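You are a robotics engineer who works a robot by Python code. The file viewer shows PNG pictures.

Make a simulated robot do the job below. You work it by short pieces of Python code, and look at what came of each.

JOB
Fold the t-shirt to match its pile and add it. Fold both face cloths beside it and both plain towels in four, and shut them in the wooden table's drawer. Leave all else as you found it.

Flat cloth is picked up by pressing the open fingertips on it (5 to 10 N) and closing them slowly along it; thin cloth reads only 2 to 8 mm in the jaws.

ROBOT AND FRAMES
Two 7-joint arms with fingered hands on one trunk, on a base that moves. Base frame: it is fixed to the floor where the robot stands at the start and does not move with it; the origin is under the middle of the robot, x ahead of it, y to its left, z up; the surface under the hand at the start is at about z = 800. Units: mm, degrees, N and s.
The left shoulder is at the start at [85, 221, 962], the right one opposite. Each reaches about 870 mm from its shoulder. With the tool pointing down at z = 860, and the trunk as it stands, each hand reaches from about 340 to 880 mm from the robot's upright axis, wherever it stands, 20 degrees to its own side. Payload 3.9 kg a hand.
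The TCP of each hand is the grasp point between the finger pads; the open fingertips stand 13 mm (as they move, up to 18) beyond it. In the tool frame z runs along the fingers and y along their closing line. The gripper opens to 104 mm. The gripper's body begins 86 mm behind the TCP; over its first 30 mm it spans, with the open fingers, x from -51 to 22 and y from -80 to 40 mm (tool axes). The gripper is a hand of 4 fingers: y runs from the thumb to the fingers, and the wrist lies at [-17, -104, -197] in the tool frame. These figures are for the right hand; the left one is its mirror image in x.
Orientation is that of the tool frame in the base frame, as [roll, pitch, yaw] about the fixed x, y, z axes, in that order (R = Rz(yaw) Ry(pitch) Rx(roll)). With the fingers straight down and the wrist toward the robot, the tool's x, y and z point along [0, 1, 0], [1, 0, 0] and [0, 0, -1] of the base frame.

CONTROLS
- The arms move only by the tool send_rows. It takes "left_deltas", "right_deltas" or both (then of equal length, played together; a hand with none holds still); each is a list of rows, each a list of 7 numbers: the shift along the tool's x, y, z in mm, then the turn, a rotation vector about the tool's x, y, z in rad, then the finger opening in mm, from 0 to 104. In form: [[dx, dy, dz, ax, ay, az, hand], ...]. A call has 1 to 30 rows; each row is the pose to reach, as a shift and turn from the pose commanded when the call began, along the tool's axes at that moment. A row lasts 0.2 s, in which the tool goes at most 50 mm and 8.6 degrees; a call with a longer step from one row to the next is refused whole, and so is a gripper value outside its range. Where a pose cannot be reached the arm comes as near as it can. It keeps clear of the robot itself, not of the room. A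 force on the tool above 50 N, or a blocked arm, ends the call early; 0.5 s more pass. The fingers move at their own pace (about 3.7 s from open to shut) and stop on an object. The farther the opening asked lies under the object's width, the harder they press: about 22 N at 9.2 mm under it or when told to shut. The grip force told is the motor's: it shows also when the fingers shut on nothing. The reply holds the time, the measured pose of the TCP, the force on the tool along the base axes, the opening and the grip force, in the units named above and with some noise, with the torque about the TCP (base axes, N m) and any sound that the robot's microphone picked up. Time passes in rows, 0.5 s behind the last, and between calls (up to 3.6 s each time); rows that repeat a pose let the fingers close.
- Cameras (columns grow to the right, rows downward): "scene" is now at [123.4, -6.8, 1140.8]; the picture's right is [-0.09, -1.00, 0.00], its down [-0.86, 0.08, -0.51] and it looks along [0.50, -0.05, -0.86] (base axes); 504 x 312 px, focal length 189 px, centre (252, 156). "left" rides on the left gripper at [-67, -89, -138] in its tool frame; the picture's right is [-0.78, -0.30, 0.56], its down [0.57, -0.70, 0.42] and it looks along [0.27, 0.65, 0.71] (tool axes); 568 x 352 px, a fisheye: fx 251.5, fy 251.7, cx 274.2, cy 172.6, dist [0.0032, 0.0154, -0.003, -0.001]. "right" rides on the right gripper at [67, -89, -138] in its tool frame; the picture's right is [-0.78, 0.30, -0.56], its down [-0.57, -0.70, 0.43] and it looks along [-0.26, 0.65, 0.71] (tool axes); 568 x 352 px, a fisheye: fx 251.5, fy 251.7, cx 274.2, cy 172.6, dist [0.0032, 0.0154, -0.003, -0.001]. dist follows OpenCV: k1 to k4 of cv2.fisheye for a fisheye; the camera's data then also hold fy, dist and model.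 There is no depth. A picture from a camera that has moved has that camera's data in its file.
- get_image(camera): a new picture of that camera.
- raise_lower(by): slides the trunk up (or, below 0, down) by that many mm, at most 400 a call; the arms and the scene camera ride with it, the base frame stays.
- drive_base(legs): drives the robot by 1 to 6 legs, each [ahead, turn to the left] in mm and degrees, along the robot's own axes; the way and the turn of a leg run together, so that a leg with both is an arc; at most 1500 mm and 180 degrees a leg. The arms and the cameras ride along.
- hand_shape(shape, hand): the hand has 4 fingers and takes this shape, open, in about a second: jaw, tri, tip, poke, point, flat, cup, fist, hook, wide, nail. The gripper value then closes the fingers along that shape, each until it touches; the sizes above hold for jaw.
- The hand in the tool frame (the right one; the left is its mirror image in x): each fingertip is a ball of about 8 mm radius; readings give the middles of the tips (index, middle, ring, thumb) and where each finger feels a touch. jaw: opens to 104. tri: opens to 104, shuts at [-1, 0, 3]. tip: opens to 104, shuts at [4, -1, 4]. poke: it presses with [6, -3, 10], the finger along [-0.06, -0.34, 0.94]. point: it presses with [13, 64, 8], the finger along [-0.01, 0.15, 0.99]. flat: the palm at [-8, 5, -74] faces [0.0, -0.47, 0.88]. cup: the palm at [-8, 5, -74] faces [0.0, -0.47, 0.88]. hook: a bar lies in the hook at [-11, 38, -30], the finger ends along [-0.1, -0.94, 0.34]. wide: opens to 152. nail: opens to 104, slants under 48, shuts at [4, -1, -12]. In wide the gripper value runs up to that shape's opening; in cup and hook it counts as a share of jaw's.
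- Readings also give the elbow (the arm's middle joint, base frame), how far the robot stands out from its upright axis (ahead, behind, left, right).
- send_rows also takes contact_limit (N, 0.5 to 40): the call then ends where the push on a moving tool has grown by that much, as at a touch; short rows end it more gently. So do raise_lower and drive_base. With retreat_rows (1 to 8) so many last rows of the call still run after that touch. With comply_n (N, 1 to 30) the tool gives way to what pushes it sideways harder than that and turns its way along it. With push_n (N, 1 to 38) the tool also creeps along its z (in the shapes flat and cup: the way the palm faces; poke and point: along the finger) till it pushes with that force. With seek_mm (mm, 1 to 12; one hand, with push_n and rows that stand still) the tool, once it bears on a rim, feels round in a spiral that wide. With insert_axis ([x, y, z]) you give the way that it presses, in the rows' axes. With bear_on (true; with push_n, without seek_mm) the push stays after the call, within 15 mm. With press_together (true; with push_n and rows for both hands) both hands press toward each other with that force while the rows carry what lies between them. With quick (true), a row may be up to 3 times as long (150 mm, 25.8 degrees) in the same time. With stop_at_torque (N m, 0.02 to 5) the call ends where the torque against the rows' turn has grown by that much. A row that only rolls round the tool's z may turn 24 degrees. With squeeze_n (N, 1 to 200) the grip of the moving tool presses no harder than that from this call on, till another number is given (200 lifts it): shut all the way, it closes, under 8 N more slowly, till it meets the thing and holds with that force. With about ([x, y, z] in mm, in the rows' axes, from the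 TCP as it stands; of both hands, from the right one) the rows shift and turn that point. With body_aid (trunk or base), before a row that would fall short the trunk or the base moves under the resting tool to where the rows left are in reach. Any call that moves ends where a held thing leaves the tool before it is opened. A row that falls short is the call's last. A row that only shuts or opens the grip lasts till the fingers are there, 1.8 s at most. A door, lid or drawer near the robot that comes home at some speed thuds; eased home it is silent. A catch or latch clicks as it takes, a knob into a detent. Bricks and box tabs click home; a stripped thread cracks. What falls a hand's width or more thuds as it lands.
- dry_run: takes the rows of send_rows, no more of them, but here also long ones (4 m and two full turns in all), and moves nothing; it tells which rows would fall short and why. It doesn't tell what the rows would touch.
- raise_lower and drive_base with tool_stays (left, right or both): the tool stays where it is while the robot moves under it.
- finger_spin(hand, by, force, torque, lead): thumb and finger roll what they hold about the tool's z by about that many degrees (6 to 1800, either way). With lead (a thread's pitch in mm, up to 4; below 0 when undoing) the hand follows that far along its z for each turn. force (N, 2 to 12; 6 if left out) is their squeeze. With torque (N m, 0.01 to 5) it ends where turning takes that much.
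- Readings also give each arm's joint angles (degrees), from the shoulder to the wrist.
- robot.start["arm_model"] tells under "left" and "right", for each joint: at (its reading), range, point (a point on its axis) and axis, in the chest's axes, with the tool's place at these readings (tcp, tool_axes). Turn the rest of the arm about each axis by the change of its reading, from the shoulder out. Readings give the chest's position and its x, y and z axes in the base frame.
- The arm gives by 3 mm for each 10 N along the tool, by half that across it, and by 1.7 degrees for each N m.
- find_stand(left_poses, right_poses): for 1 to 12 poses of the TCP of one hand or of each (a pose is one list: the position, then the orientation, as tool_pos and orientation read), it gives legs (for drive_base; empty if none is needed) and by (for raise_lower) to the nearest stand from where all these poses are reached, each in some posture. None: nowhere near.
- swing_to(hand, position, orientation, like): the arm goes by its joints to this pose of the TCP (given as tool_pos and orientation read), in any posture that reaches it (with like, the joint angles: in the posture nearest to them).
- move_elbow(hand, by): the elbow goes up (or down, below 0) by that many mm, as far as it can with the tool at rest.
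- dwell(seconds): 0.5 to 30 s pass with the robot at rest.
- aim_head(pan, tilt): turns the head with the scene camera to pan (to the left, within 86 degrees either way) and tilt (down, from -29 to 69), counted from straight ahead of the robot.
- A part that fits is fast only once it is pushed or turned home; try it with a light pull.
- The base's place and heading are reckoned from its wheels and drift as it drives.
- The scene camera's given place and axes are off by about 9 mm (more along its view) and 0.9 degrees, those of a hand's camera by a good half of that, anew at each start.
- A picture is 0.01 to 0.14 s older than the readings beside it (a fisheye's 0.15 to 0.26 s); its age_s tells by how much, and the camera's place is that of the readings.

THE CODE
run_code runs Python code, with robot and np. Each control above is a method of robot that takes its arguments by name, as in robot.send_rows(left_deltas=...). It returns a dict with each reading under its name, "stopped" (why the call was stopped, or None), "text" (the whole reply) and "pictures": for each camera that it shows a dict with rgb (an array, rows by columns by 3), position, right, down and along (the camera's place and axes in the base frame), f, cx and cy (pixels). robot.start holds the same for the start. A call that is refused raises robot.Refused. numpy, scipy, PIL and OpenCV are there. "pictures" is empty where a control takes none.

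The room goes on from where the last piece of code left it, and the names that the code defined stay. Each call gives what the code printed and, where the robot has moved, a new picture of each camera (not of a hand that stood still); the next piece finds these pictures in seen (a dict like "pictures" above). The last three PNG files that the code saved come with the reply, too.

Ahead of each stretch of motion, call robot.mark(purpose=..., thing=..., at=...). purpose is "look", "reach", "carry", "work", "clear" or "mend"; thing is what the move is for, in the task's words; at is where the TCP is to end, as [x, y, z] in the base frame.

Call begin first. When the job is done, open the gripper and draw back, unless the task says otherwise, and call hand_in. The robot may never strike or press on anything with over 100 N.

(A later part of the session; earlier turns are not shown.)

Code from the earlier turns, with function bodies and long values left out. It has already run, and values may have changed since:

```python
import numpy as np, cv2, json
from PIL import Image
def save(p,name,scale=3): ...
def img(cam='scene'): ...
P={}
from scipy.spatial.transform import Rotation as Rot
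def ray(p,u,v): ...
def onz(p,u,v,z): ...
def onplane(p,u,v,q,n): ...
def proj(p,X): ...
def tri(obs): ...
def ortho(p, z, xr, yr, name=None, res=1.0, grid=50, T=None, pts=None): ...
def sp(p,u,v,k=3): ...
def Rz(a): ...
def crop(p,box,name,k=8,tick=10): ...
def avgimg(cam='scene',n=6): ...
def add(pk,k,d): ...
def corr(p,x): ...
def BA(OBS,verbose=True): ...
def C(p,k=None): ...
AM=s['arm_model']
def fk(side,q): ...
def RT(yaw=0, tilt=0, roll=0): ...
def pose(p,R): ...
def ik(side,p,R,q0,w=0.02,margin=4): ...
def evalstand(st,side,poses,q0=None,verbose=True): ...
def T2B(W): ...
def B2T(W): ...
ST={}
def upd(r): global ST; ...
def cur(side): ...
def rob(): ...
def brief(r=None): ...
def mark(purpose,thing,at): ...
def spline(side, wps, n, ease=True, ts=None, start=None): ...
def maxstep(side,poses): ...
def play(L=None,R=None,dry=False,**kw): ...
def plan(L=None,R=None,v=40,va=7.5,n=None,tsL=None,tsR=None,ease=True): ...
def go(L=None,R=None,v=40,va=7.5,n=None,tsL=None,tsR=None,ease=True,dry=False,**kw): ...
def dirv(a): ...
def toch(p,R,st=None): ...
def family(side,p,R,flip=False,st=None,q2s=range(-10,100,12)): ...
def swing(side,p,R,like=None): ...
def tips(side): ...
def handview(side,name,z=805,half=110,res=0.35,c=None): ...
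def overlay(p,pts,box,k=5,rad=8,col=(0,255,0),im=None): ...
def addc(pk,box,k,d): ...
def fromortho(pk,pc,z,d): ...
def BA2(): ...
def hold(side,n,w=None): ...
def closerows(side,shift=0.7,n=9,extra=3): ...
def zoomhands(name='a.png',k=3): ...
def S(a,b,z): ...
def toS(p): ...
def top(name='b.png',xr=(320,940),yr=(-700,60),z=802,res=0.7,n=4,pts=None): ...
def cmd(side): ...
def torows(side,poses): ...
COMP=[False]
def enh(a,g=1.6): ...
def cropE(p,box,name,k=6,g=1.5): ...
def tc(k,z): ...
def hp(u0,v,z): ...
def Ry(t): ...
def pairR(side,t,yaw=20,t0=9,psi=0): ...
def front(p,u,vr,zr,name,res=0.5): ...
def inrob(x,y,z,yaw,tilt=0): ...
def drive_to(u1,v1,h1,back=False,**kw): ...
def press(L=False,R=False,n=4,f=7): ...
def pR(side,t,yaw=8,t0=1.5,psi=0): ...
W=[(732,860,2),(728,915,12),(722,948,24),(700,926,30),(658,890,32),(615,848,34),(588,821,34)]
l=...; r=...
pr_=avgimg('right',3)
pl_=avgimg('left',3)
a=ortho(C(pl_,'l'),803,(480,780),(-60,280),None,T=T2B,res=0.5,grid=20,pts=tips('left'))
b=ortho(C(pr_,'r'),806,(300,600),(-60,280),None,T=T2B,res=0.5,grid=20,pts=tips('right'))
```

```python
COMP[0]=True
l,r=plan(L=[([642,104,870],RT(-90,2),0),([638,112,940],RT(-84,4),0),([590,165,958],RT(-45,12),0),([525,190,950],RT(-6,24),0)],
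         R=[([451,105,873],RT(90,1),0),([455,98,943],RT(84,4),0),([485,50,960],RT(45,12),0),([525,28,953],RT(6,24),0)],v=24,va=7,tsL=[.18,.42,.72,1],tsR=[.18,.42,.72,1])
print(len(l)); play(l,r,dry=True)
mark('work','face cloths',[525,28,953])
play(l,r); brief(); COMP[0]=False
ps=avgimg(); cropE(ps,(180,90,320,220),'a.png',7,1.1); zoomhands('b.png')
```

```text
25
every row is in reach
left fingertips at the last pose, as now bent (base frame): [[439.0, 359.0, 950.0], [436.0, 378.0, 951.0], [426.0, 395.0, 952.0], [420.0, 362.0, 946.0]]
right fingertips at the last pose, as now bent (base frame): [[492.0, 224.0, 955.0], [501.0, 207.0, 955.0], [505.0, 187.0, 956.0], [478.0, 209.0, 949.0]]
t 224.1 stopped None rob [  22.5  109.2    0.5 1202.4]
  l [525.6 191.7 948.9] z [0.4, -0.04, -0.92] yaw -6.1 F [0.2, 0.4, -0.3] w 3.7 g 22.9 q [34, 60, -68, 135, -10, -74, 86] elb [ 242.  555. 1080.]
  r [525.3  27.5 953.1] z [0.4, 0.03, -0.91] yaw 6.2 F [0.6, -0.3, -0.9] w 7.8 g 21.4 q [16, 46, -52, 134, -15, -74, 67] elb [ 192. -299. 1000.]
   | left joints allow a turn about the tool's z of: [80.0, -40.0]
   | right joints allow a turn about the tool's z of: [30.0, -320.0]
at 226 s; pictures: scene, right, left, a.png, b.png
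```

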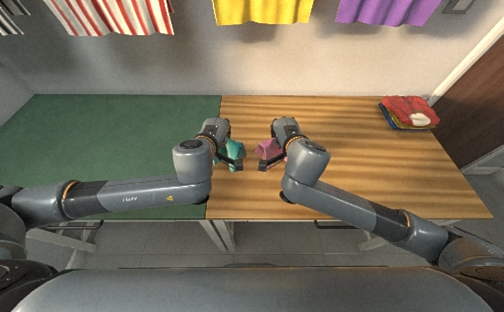

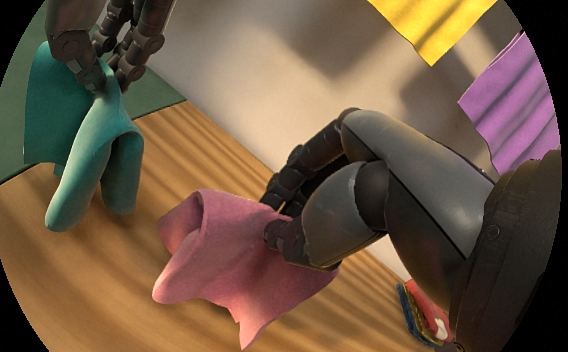

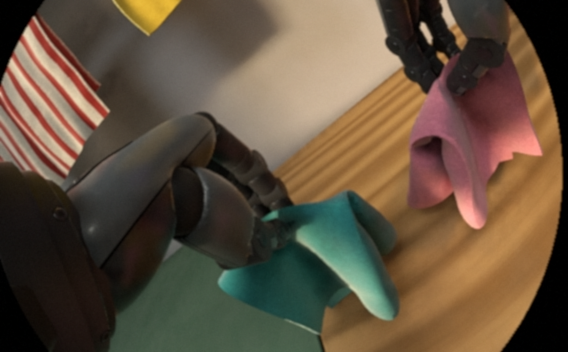

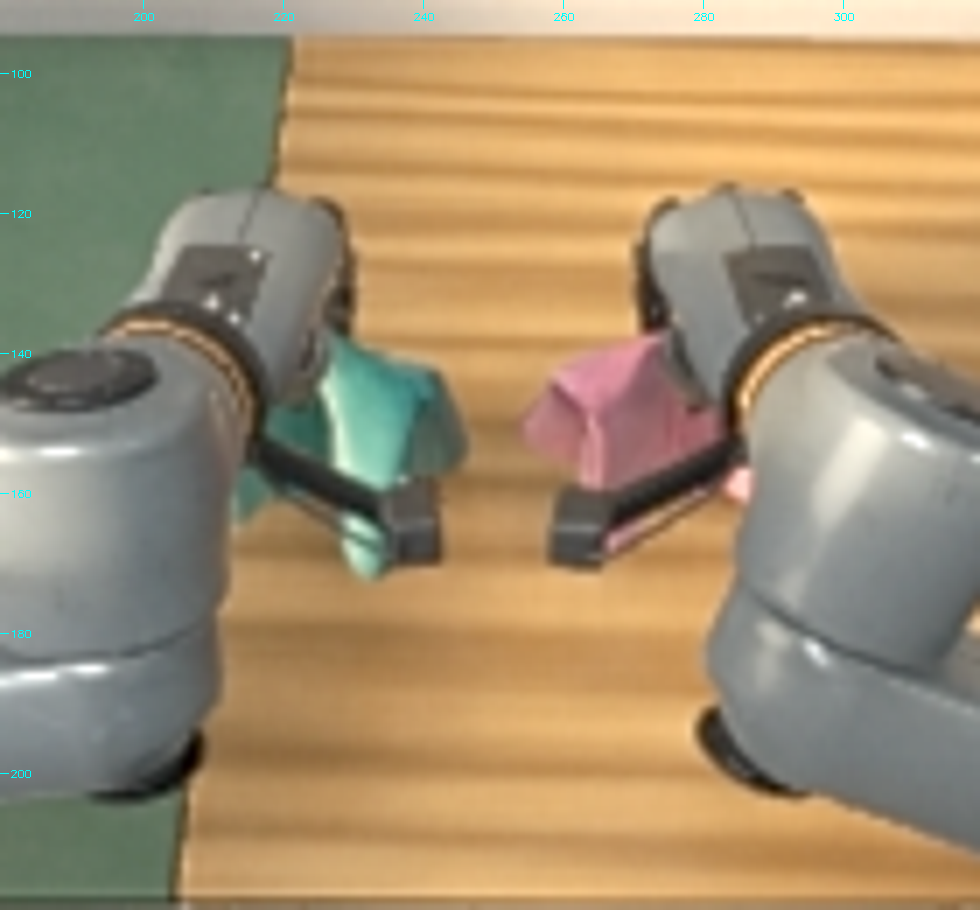

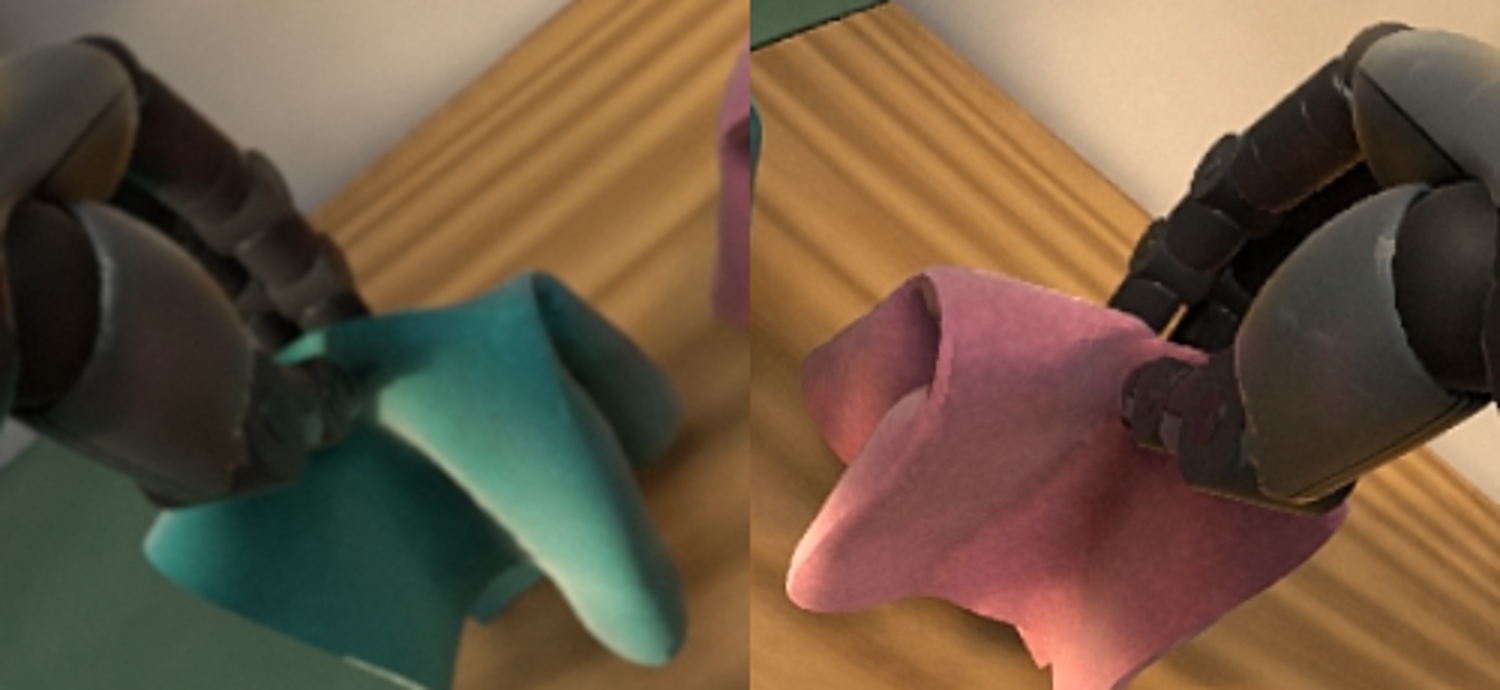

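```python
Rc=C(seen['right'],'r');Lc=C(seen['left'],'l')
for n,ob in [('teal near tip',[(Rc,57,229),(Lc,388,319)]),('teal far tip',[(Rc,124,212),(Lc,392,245)]),('teal L corner',[(Rc,24,163),(Lc,320,334)]),('teal topR',[(Rc,132,130),(Lc,348,192)]),('teal topL',[(Rc,45,43),(Lc,220,280)]),('pink near tip',[(Rc,157,299),(Lc,478,226)]),('pink far tip',[(Rc,165,245),(Lc,415,205)]),('pink R corner',[(Rc,243,351),(Lc,542,154)]),('pink topL',[(Rc,200,191),(Lc,428,135)])]:
    q,e=tri(ob); print(n,B2T(q),e)
```

```text
teal near tip [510.1 185.  765.5] [4.9, 4.9]
teal far tip [563.9 134.6 807.6] [5.2, 5.2]
teal L corner [507.  243.8 821. ] [2.9, 2.9]
teal topR [517.8 140.7 939.9] [2.5, 2.5]
teal topL [513.2 252.  945.5] [1.7, 1.7]
pink near tip [514.3  49.4 792.3] [2.1, 2.1]
pink far tip [606.4  75.5 771.4] [4.9, 4.9]
pink R corner [492.1 -40.6 831.6] [2.1, 2.1]
pink topL [503.4  79.  947. ] [4.3, 4.3]
at 226 s; pictures: none, as the robot has not moved
```

```python
W=[(590,956,30),(600,938,34),(560,916,35),(500,896,35),(445,862,35),(405,836,33),(378,823,32)]
l,r=plan(L=[([u,190,z],RT(-6,t),0) for u,z,t in W],R=[([u,28,z+4],RT(6,t),0) for u,z,t in W],v=22,va=5)
print(len(l)); play(l,r,dry=True)
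mark('work','face cloths',[378,28,827])
play(l,r); brief()
top('b.png',xr=(300,650),yr=(-120,320),res=0.5,z=808); zoomhands('a.png')
```

```text
23
every row is in reach
left fingertips at the last pose, as now bent (base frame): [[299.0, 306.0, 824.0], [298.0, 325.0, 825.0], [283.0, 341.0, 825.0], [283.0, 313.0, 818.0]]
right fingertips at the last pose, as now bent (base frame): [[351.0, 171.0, 830.0], [363.0, 156.0, 831.0], [364.0, 135.0, 830.0], [341.0, 153.0, 823.0]]
t 230.6 stopped None rob [  22.5  109.2    0.5 1202.9]
  l [378.2 190.5 823.4] z [0.53, -0.06, -0.85] yaw -5.9 F [0.6, 0.4, 1.1] w 3.7 g 21.4 q [10, 56, -86, 126, -60, -74, 106] elb [ 139.  556. 1021.]
  r [378.1  27.8 827.1] z [0.53, 0.06, -0.85] yaw 6.0 F [1.2, -0.6, -0.2] w 7.8 g 21.9 q [-12, 50, -65, 125, -67, -60, 96] elb [  47. -316. 1000.]
   | left joints allow a turn about the tool's z of: [130.0, -50.0]
   | right joints allow a turn about the tool's z of: [40.0, -180.0]
at 231 s; pictures: scene, right, left, b.png, a.png
```

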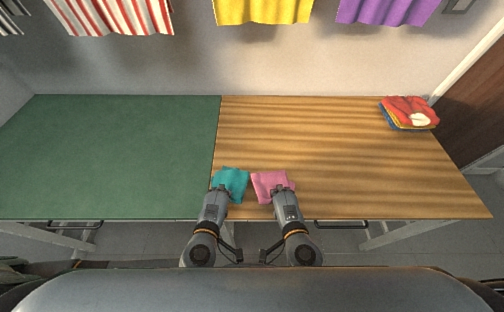

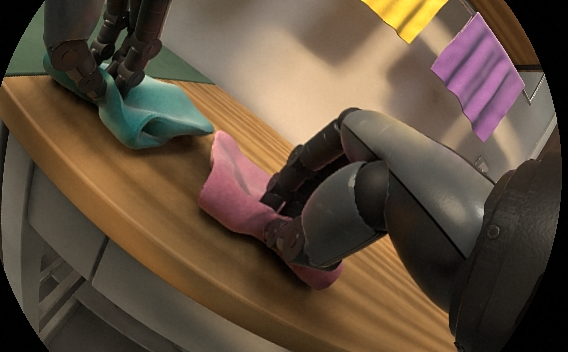

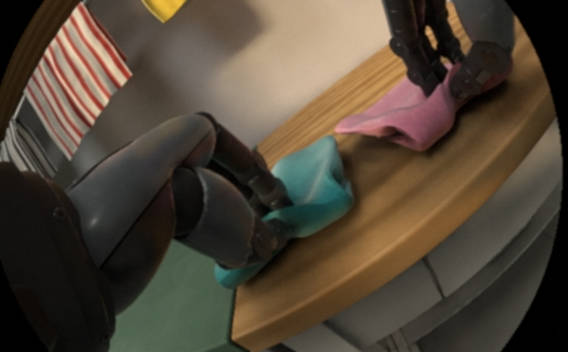

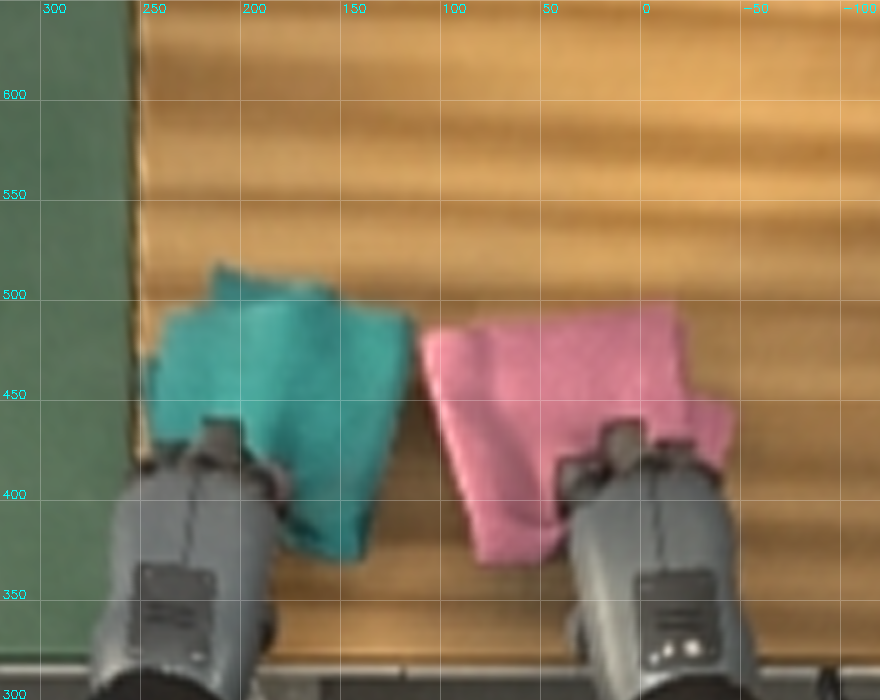

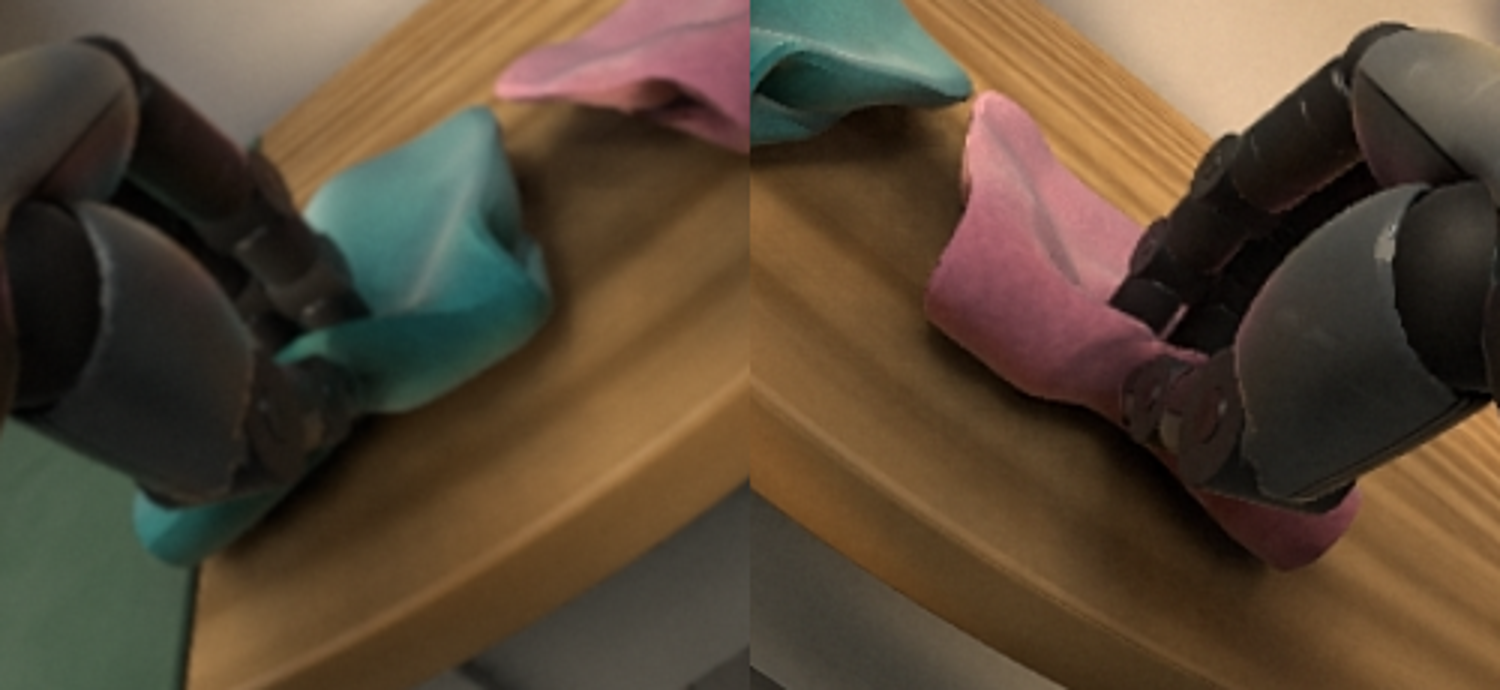

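```python
mark('clear','face cloths',[440,0,900])
go(L=[([376,190,827],RT(-6,28),18),([364,191,835],RT(-6,24),24)],R=[([376,28,831],RT(6,28),20),([364,27,839],RT(6,24),26)],n=5,tsL=[.6,1],tsR=[.6,1],ease=False)
go(L=[([385,205,868],RT(-10,14),28),([465,235,895],RT(-15,0),30)],R=[([385,14,870],RT(10,14),28),([465,-12,897],RT(15,0),30)],v=30); brief()
pr_=avgimg('right',3); pl_=avgimg('left',3)
a=ortho(C(pl_,'l'),806,(320,560),(-70,280),None,T=T2B,res=0.5,grid=20); b=ortho(C(pr_,'r'),809,(320,560),(-70,280),None,T=T2B,res=0.5,grid=20)
Image.fromarray(np.hstack([a,b])).save('a.png')
save(pl_,'b.png',2.5); save(pr_,'c.png',2.5)
```

```text
t 234.1 stopped None rob [  22.4  109.3    0.5 1202.6]
  l [465.2 235.4 895.6] z [0.0, 0.0, -1.0] yaw -14.9 F [-0.1, 0.0, -0.2] w 28.9 g 0.0 q [3, 40, -36, 138, 12, -82, 39] elb [133. 504. 971.]
  r [465.1 -11.7 896.9] z [0.0, 0.0, -1.0] yaw 15.1 F [0.2, -0.6, -0.6] w 28.9 g 0.1 q [2, 36, -34, 138, 10, -84, 36] elb [ 126. -267.  958.]
   | left joints allow a turn about the tool's z of: [240.0, -70.0]
   | right joints allow a turn about the tool's z of: [70.0, -250.0]
at 234 s; pictures: scene, right, left, a.png, b.png, c.png
```

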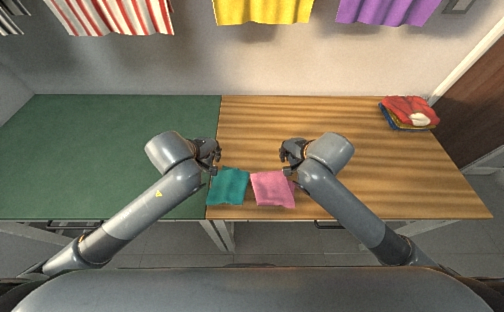

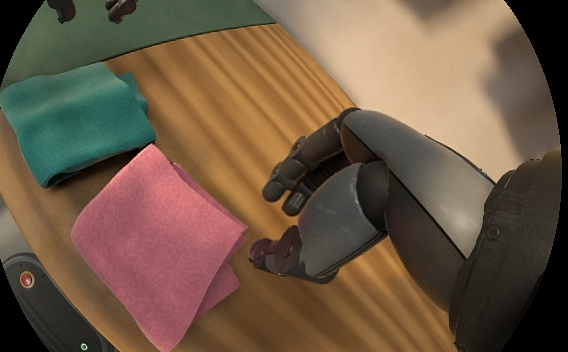

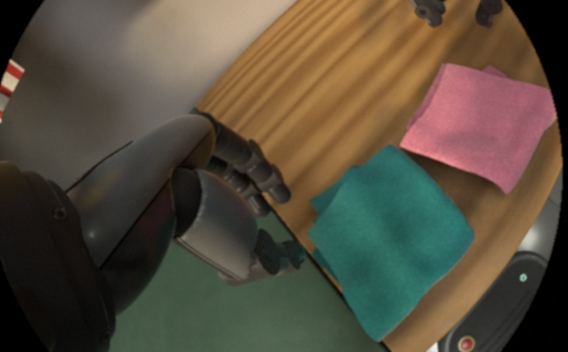

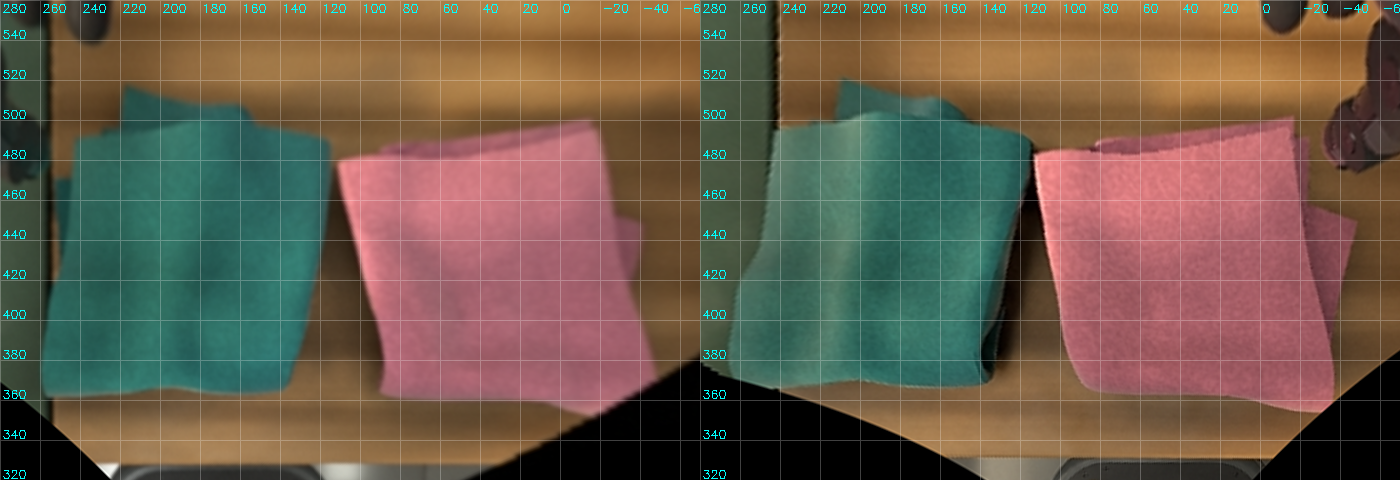

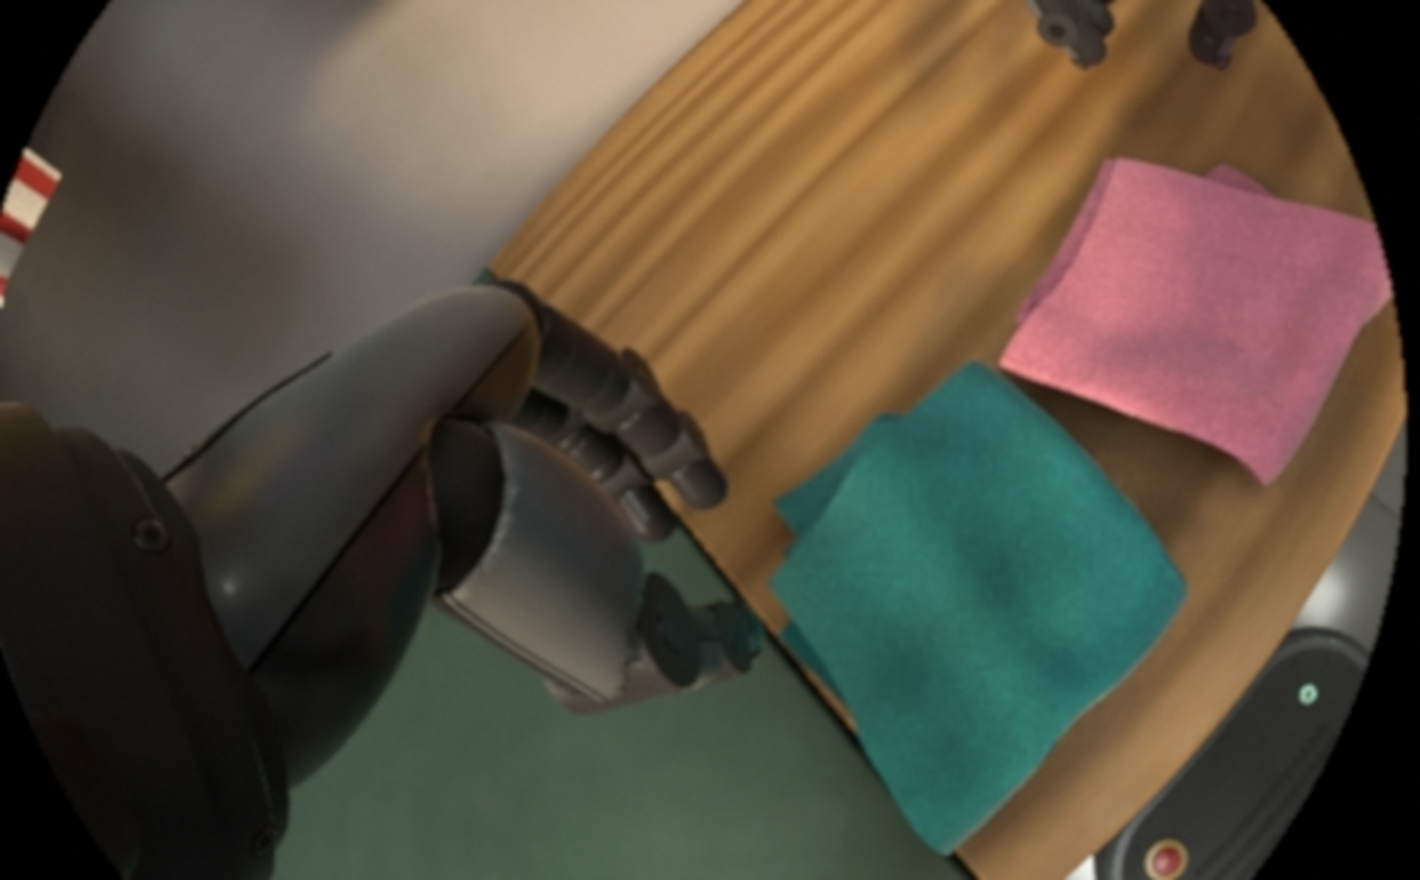

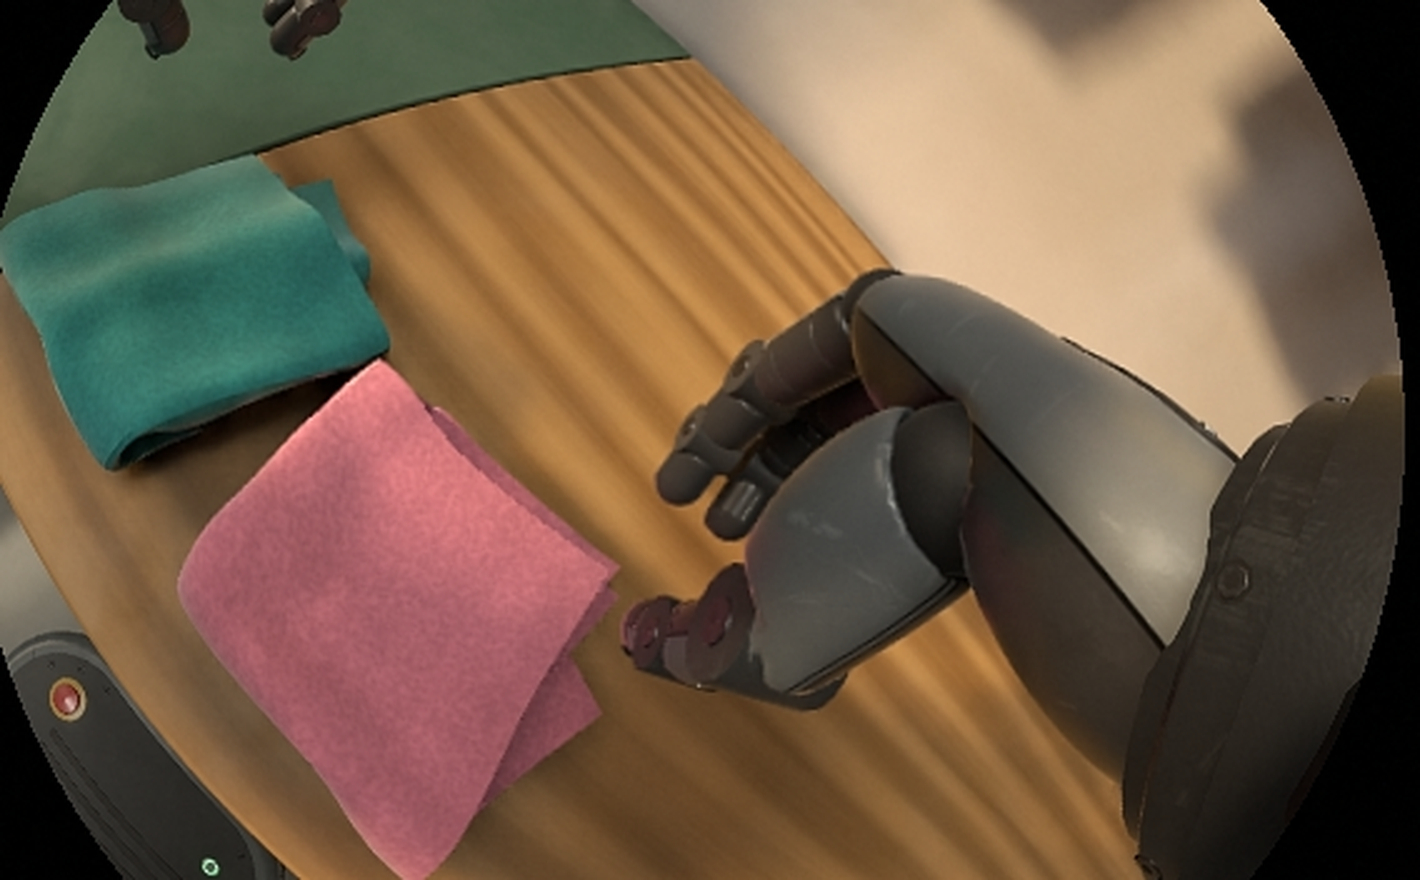

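```python
import inspect
brief()
```

```text
t 234.1 stopped None rob [  22.4  109.3    0.5 1202.6]
  l [465.2 235.4 895.6] z [0.0, 0.0, -1.0] yaw -14.9 F [-0.1, 0.0, -0.2] w 28.9 g 0.0 q [3, 40, -36, 138, 12, -82, 39] elb [133. 504. 971.]
  r [465.1 -11.7 896.9] z [0.0, 0.0, -1.0] yaw 15.1 F [0.2, -0.6, -0.6] w 28.9 g 0.1 q [2, 36, -34, 138, 10, -84, 36] elb [ 126. -267.  958.]
   | left joints allow a turn about the tool's z of: [240.0, -70.0]
   | right joints allow a turn about the tool's z of: [70.0, -250.0]
at 234 s; pictures: none, as the robot has not moved
```

```python
top('b.png',xr=(320,620),yr=(-120,320),z=803,res=0.45,n=6)
save(avgimg('scene',4),'a.png') if False else None
```

```text
at 234 s; pictures: b.png
```

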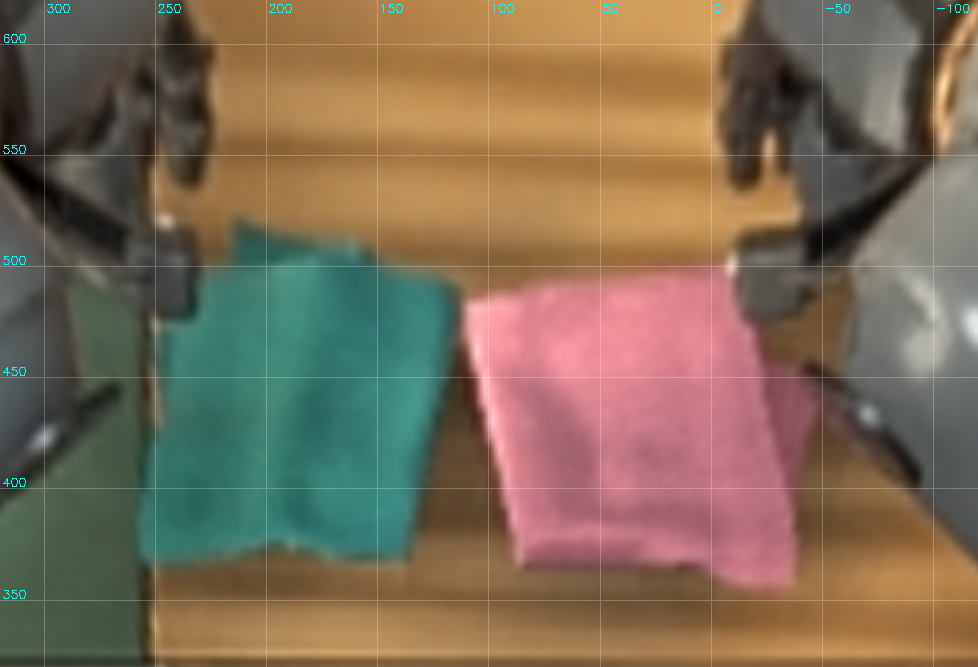

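```python
for cam,nm in (('scene','a.png'),('left','b.png'),('right','c.png')):
    p=avgimg(cam,5)
    im=Image.fromarray(np.clip(p['rgb'],0,255).astype(np.uint8)); im=im.resize((im.width*2,im.height*2),Image.LANCZOS); im.save(nm)
```

```text
at 234 s; pictures: a.png, b.png, c.png
```

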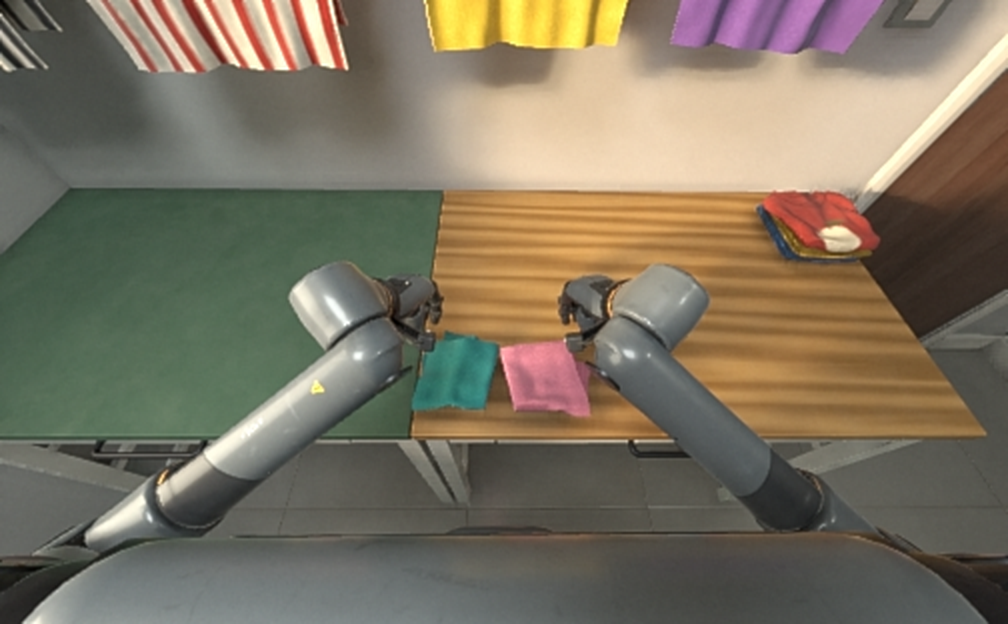

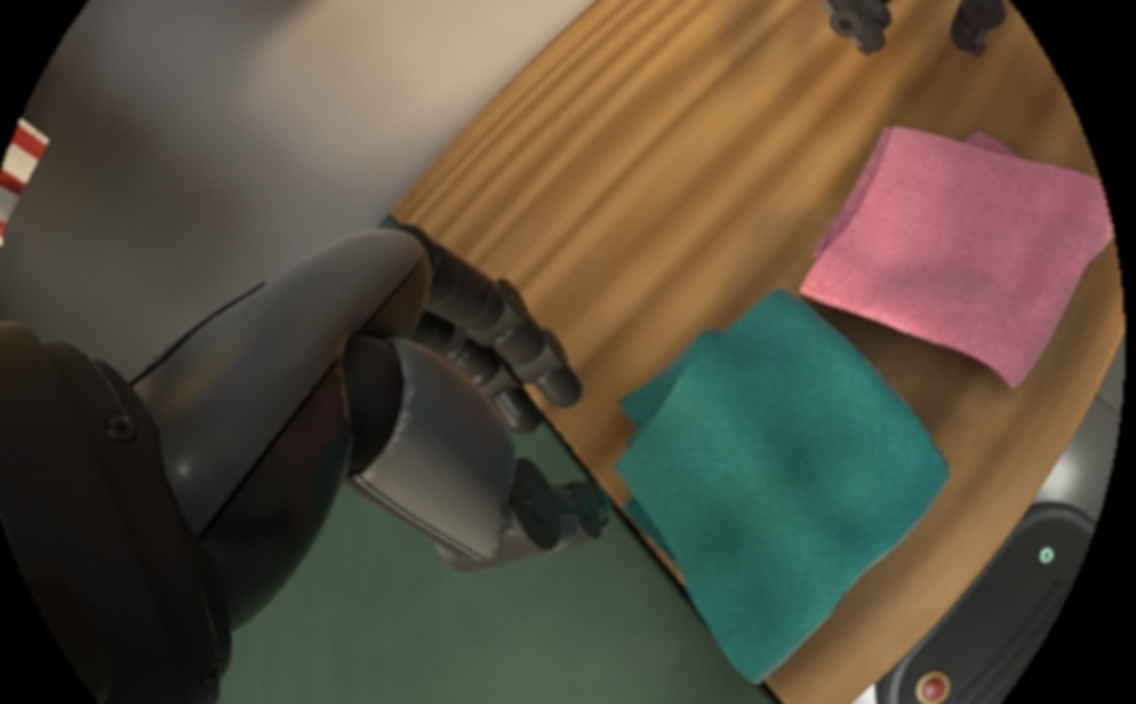

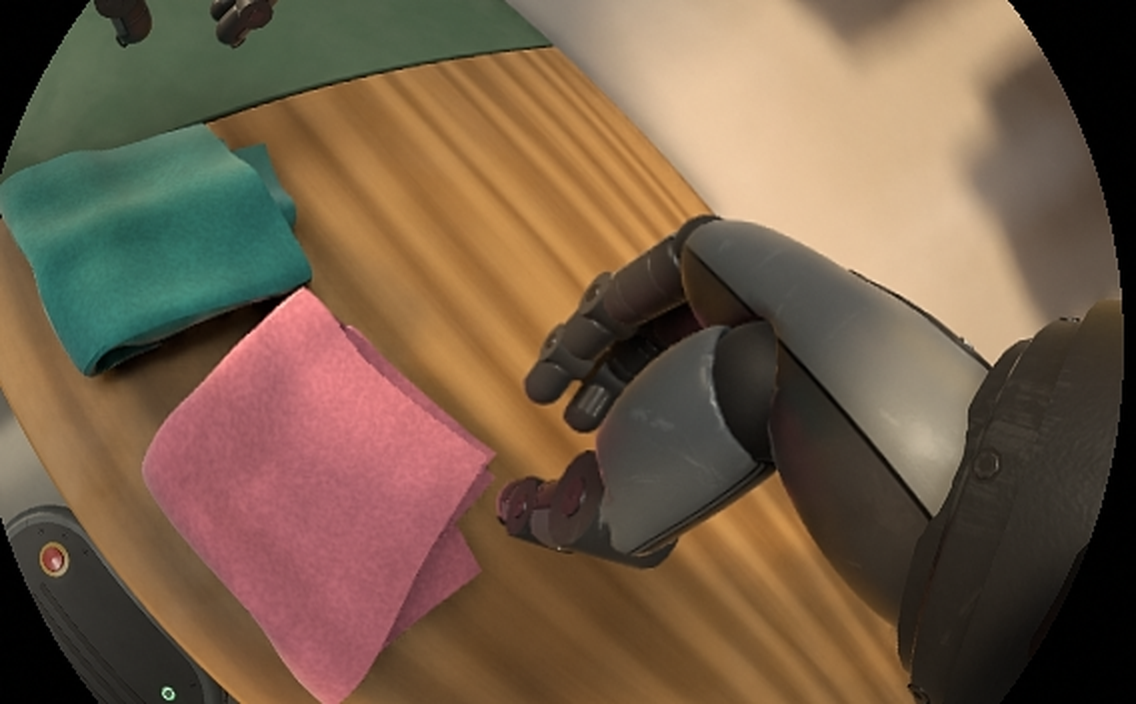

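```python
print(np.array(AM['left']['range']).tolist()); print(np.round(AM['left']['axis'],2).tolist()); print(np.round(AM['left']['point']).tolist()); print(np.round(AM['left']['tcp']), np.round(AM['left']['tool_axes'],2), AM['left']['at'])
print(ST.keys())
def qnow(side):
    for k in ST:
        if side in k and 'joint' in k: return np.array(ST[k],float)
    return np.array(ST[side]['joints'],float) if side in ST else None
print(qnow('left'),qnow('right'))
```

```text
[[-66.0, 170.0], [-23.0, 147.0], [-147.0, 147.0], [2.0, 144.0], [-164.0, 164.0], [-115.0, 115.0], [-172.0, 172.0]]
[[0.0, -0.96, -0.3], [0.69, -0.21, 0.69], [-0.34, -0.94, 0.05], [0.31, -0.16, -0.94], [-0.57, 0.76, -0.32], [-0.6, -0.65, -0.46], [-0.61, -0.0, 0.8]]
[[70.0, 154.0, 0.0], [85.0, 221.0, 6.0], [114.0, 303.0, 2.0], [209.0, 484.0, 3.0], [294.0, 420.0, 42.0], [463.0, 284.0, 145.0], [496.0, 284.0, 101.0]]
[568. 268. -51.] [[-0.  1. -0.]
 [ 1.  0.  0.]
 [ 0. -0. -1.]] [46.37, 79.31, -23.35, 122.34, 69.77, -84.92, 49.93]
dict_keys(['stopped', 'text', 'clock', 'left_tool_pos', 'left_orientation', 'left_contact_force', 'left_wrist_torque', 'left_width', 'left_finger_force', 'left_shape', 'left_fingertips', 'left_joint angles', 'left_elbow', 'right_tool_pos', 'right_orientation', 'right_contact_force', 'right_wrist_torque', 'right_width', 'right_finger_force', 'right_shape', 'right_fingertips', 'right_joint angles', 'right_elbow', "left joints allow a turn about the tool's z of", "right joints allow a turn about the tool's z of", 'trunk travel left (down, up)', 'robot x, y, heading', 'stands out', 'chest position', 'chest axes', 'head pan, tilt', 'pictures'])
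[  3.3  39.8 -35.7 138.2  12.1 -82.2  39.1] [  1.5  35.5 -34.2 138.   10.3 -83.7  35.7]
at 234 s; pictures: none, as the robot has not moved
```

```python
print(ST['trunk travel left (down, up)'], ST['stands out'])
def qn(side): return np.array(ST[side+'_joint angles'],float)
def simpath(st,side,poses,q0,every=3,verbose=True,margin=4):
    u0,v0,hd,zc=st; q=np.array(q0,float); worst=0; mx=0
    for i,(p,R,*_) in enumerate(poses):
        pc=Rz(-hd)@(np.array(p,float)-[u0,v0,zc]); Rc=Rz(-hd)@R
        q1,e,ea=ik(side,pc,Rc,q,w=0.05,margin=margin); mx=max(mx,abs(q1-q).max()); q=q1
        pts=fk(side,q)[2]@Rz(hd).T+[u0,v0,zc]; worst=max(worst,e+ea*5)
        if verbose and (i%every==every-1 or i==len(poses)-1): print(side[0],i,np.round(p),'err',round(e,1),round(ea,1),'q',q.round(0),'elb',pts[3].round(0),'wr',pts[5].round(0))
    return worst,mx,q
for zc in (1200,1100):
  for side,vv in (('left',190),('right',-46)):
    ps=spline(side,[((600,vv,1030),RT(0,70),70),((730,vv,1120),RT(0,125),70),((770,vv,1195),RT(0,138),70)],24)
    print(zc,simpath((22,109,0.5,zc),side,ps,qn(side),every=4)[:2])
```

```text
[-655.0, 285.0] [510.0, 240.0, 470.0, 450.0]
l 3 [492. 220. 928.] err 0.0 0.0 q [  2.  38. -40. 138.  -6. -72.  44.] elb [120. 495. 961.] wr [ 344.  263. 1089.]
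l 7 [539. 200. 976.] err 0.0 0.0 q [ -1.  32. -42. 129. -39. -54.  58.] elb [107. 467. 943.] wr [ 335.  236. 1058.]
l 11 [ 601.  190. 1031.] err 0.0 0.0 q [  7.  29. -40. 109. -84. -47. 101.] elb [150. 454. 943.] wr [380. 207. 998.]
l 15 [ 671.  190. 1074.] err 0.0 0.0 q [  28.   29.  -45.   78. -112.  -66.  138.] elb [254. 443. 983.] wr [498. 207. 934.]
l 19 [ 732.  190. 1123.] err 0.0 0.0 q [  52.   15.  -44.   32. -125.  -92.  162.] elb [ 346.  349. 1045.] wr [634. 207. 923.]
l 23 [ 770.  190. 1195.] err 20.4 3.0 q [  70.   12.  -74.   12.  -93. -103.  168.] elb [ 380.  304. 1110.] wr [686. 210. 989.]
1200 (np.float64(35.63868779639827), np.float64(16.754759895969457))
r 3 [492. -23. 928.] err 0.0 0.0 q [ -4.  37. -33. 140.  -4. -70.  38.] elb [  98. -273.  957.] wr [ 344.  -67. 1090.]
r 7 [539. -38. 976.] err 0.0 0.0 q [-12.  30. -30. 133. -31. -44.  48.] elb [  57. -244.  943.] wr [ 335.  -75. 1058.]
r 11 [ 601.  -46. 1031.] err 0.0 0.0 q [ -7.  23. -20. 113. -96. -26. 110.] elb [  83. -216.  929.] wr [380. -63. 999.]
r 15 [ 671.  -46. 1074.] err 0.0 0.0 q [  17.   31.  -28.   84. -125.  -57.  150.] elb [ 208. -244.  965.] wr [498. -63. 934.]
r 19 [ 732.  -46. 1123.] err 0.0 0.0 q [  43.   21.  -28.   42. -138.  -86.  168.] elb [ 323. -174. 1021.] wr [634. -63. 923.]
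r 23 [ 770.  -46. 1195.] err 18.5 3.1 q [  67.   25.  -77.   24.  -90. -104.  168.] elb [ 382. -149. 1111.] wr [689. -60. 988.]
1200 (np.float64(34.012401876976526), np.float64(28.167861754813813))
l 3 [492. 220. 928.] err 0.0 0.0 q [  1. -14. -27. 140. -21. -93.  -2.] elb [123. 251. 823.] wr [ 344.  263. 1089.]
l 7 [539. 200. 976.] err 0.0 0.0 q [ -6. -12. -34. 137. -32. -60.   6.] elb [ 86. 257. 820.] wr [ 335.  236. 1058.]
l 11 [ 601.  190. 1031.] err 0.1 0.0 q [ -8. -19. -25. 118. -69. -13.  42.] elb [ 83. 227. 830.] wr [380. 207. 998.]
l 15 [ 671.  190. 1074.] err 0.0 0.0 q [  24.   22.  -27.   91. -119.  -46.  132.] elb [238. 419. 862.] wr [498. 207. 934.]
l 19 [ 732.  190. 1123.] err 0.0 0.0 q [  48.   19.  -29.   54. -135.  -74.  156.] elb [336. 379. 937.] wr [634. 207. 923.]
l 23 [ 770.  190. 1195.] err 2.8 0.4 q [  74.   14.  -46.   15. -120.  -94.  168.] elb [ 392.  311. 1046.] wr [712. 207. 980.]
1100 (np.float64(5.063779187977722), np.float64(45.330727419603996))
r 3 [492. -23. 928.] err 7.6 0.8 q [  2. -19. -21. 140. -21. -94.  -9.] elb [131.  -9. 832.] wr [ 353.  -63. 1091.]
r 7 [539. -38. 976.] err 12.8 1.0 q [ -7. -19. -23. 140. -22. -61.  -8.] elb [ 92.  -9. 829.] wr [ 346.  -65. 1057.]
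r 11 [ 601.  -46. 1031.] err 0.0 0.0 q [ -7.  -9. -18. 127. -41. -17.  25.] elb [ 89. -58. 815.] wr [380. -63. 998.]
r 15 [ 671.  -46. 1074.] err 0.0 0.0 q [ 10. -17.  -3. 103. -14.  25.  -5.] elb [169. -24. 833.] wr [498. -63. 934.]
r 19 [ 732.  -46. 1123.] err 0.0 0.0 q [ 37.  -7.   5.  67.  -2.  61. -10.] elb [289. -59. 884.] wr [634. -63. 923.]
r 23 [ 770.  -46. 1195.] err 0.0 0.0 q [ 60.   2.   5.  38.   6.  80. -12.] elb [368. -70. 979.] wr [716. -63. 979.]
1100 (np.float64(22.276232193194502), np.float64(42.59328921578091))
at 234 s; pictures: none, as the robot has not moved
```

```python
def RG(side,tilt,rho=0,psi=0,phi=0):
    # rho>0: fingers lean inward (toward the other hand) in the cloth plane; phi: twist about tool z
    sg=1 if side=='right' else -1
    return Rz(psi)@RT(0,tilt)@Rot.from_euler('y',sg*rho,degrees=True).as_matrix()@Rot.from_euler('z',sg*phi,degrees=True).as_matrix()
print(RG('right',0,20)[:,2],RG('left',0,20)[:,2], RG('right',0,0,0,20)[:,1])
for ub,zc in ((22,1200),(80,1200),(80,1300),(130,1300)):
  for rho in (-15,0,15,30):
    out=[]
    for side,vv in (('left',190),('right',-46)):
        ps=spline(side,[((620,vv,1030),RG(side,70,rho/2),70),((730,vv,1120),RG(side,122,rho),70),((770,vv,1195),RG(side,132,rho),70)],24)
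        w,mx,q=simpath((ub,109,0.5,zc),side,ps,qn(side),verbose=False); out.append((round(w,1),round(mx),q.round(0).tolist()))
    print(ub,zc,rho,out)
```

```text
[ 0.   0.3 -0.9] [ 0.  -0.3 -0.9] [ 0.9 -0.3  0. ]
22 1200 -15 [(np.float64(19.3), 39, [68.0, 0.0, 5.0, 7.0, -160.0, -99.0, 162.0]), (np.float64(0.3), 15, [65.0, 10.0, -26.0, 9.0, -127.0, -100.0, 167.0])]
22 1200 0 [(np.float64(11.0), 13, [68.0, 12.0, -62.0, 13.0, -105.0, -98.0, 168.0]), (np.float64(1.0), 36, [54.0, 0.0, 2.0, 33.0, 7.0, 85.0, -12.0])]
22 1200 15 [(np.float64(35.8), 30, [71.0, 27.0, -88.0, 33.0, -90.0, -96.0, 168.0]), (np.float64(0.1), 12, [57.0, 4.0, 8.0, 25.0, -7.0, 88.0, 3.0])]
22 1200 30 [(np.float64(3.8), 47, [67.0, 12.0, -57.0, 18.0, 46.0, 94.0, 1.0]), (np.float64(2.5), 33, [64.0, 17.0, -45.0, 17.0, 36.0, 96.0, 8.0])]
80 1200 -15 [(np.float64(6.0), 59, [50.0, 7.0, -22.0, 41.0, -140.0, -91.0, 150.0]), (np.float64(21.2), 54, [42.0, 15.0, -19.0, 51.0, -138.0, -86.0, 154.0])]
80 1200 0 [(np.float64(24.9), 124, [41.0, 7.0, -28.0, 62.0, 32.0, 77.0, -33.0]), (np.float64(27.2), 57, [36.0, -5.0, 4.0, 62.0, -1.0, 73.0, -11.0])]
80 1200 15 [(np.float64(12.0), 59, [39.0, 3.0, -15.0, 59.0, 7.0, 73.0, -10.0]), (np.float64(33.5), 84, [68.0, 45.0, -89.0, 52.0, -91.0, -102.0, 168.0])]
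80 1200 30 [(np.float64(16.0), 59, [43.0, 4.0, -7.0, 52.0, -10.0, 77.0, 10.0]), (np.float64(61.7), 103, [77.0, 52.0, -104.0, 60.0, -90.0, -103.0, 168.0])]
80 1300 -15 [(np.float64(11.3), 26, [58.0, -2.0, 2.0, 7.0, -160.0, -110.0, 164.0]), (np.float64(0.1), 20, [49.0, 10.0, -24.0, 22.0, -134.0, -105.0, 164.0])]
80 1300 0 [(np.float64(2.5), 20, [56.0, 8.0, -46.0, 14.0, -124.0, -106.0, 168.0]), (np.float64(0.2), 22, [41.0, -3.0, 1.0, 38.0, 3.0, 93.0, -12.0])]
80 1300 15 [(np.float64(18.0), 22, [63.0, 23.0, -92.0, 30.0, -90.0, -108.0, 168.0]), (np.float64(0.1), 21, [42.0, 1.0, 6.0, 34.0, -10.0, 95.0, 2.0])]
80 1300 30 [(np.float64(0.1), 20, [51.0, 1.0, -2.0, 20.0, -13.0, 99.0, 4.0]), (np.float64(0.1), 21, [47.0, 10.0, -7.0, 26.0, -6.0, 100.0, 10.0])]
130 1300 -15 [(np.float64(0.1), 28, [44.0, 9.0, -38.0, 37.0, -128.0, -105.0, 149.0]), (np.float64(0.1), 27, [34.0, 16.0, -27.0, 49.0, -135.0, -99.0, 155.0])]
130 1300 0 [(np.float64(0.1), 28, [41.0, 17.0, -39.0, 46.0, -135.0, -97.0, 157.0]), (np.float64(0.2), 33, [32.0, 22.0, -26.0, 53.0, -142.0, -93.0, 165.0])]
130 1300 15 [(np.float64(0.1), 27, [41.0, 24.0, -41.0, 49.0, -141.0, -92.0, 168.0]), (np.float64(0.1), 26, [28.0, -4.0, 7.0, 56.0, -16.0, 87.0, 5.0])]
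130 1300 30 [(np.float64(10.6), 41, [70.0, 35.0, -108.0, 48.0, -91.0, -111.0, 168.0]), (np.float64(0.1), 26, [30.0, 7.0, -2.0, 53.0, -13.0, 89.0, 13.0])]
at 234 s; pictures: none, as the robot has not moved
```

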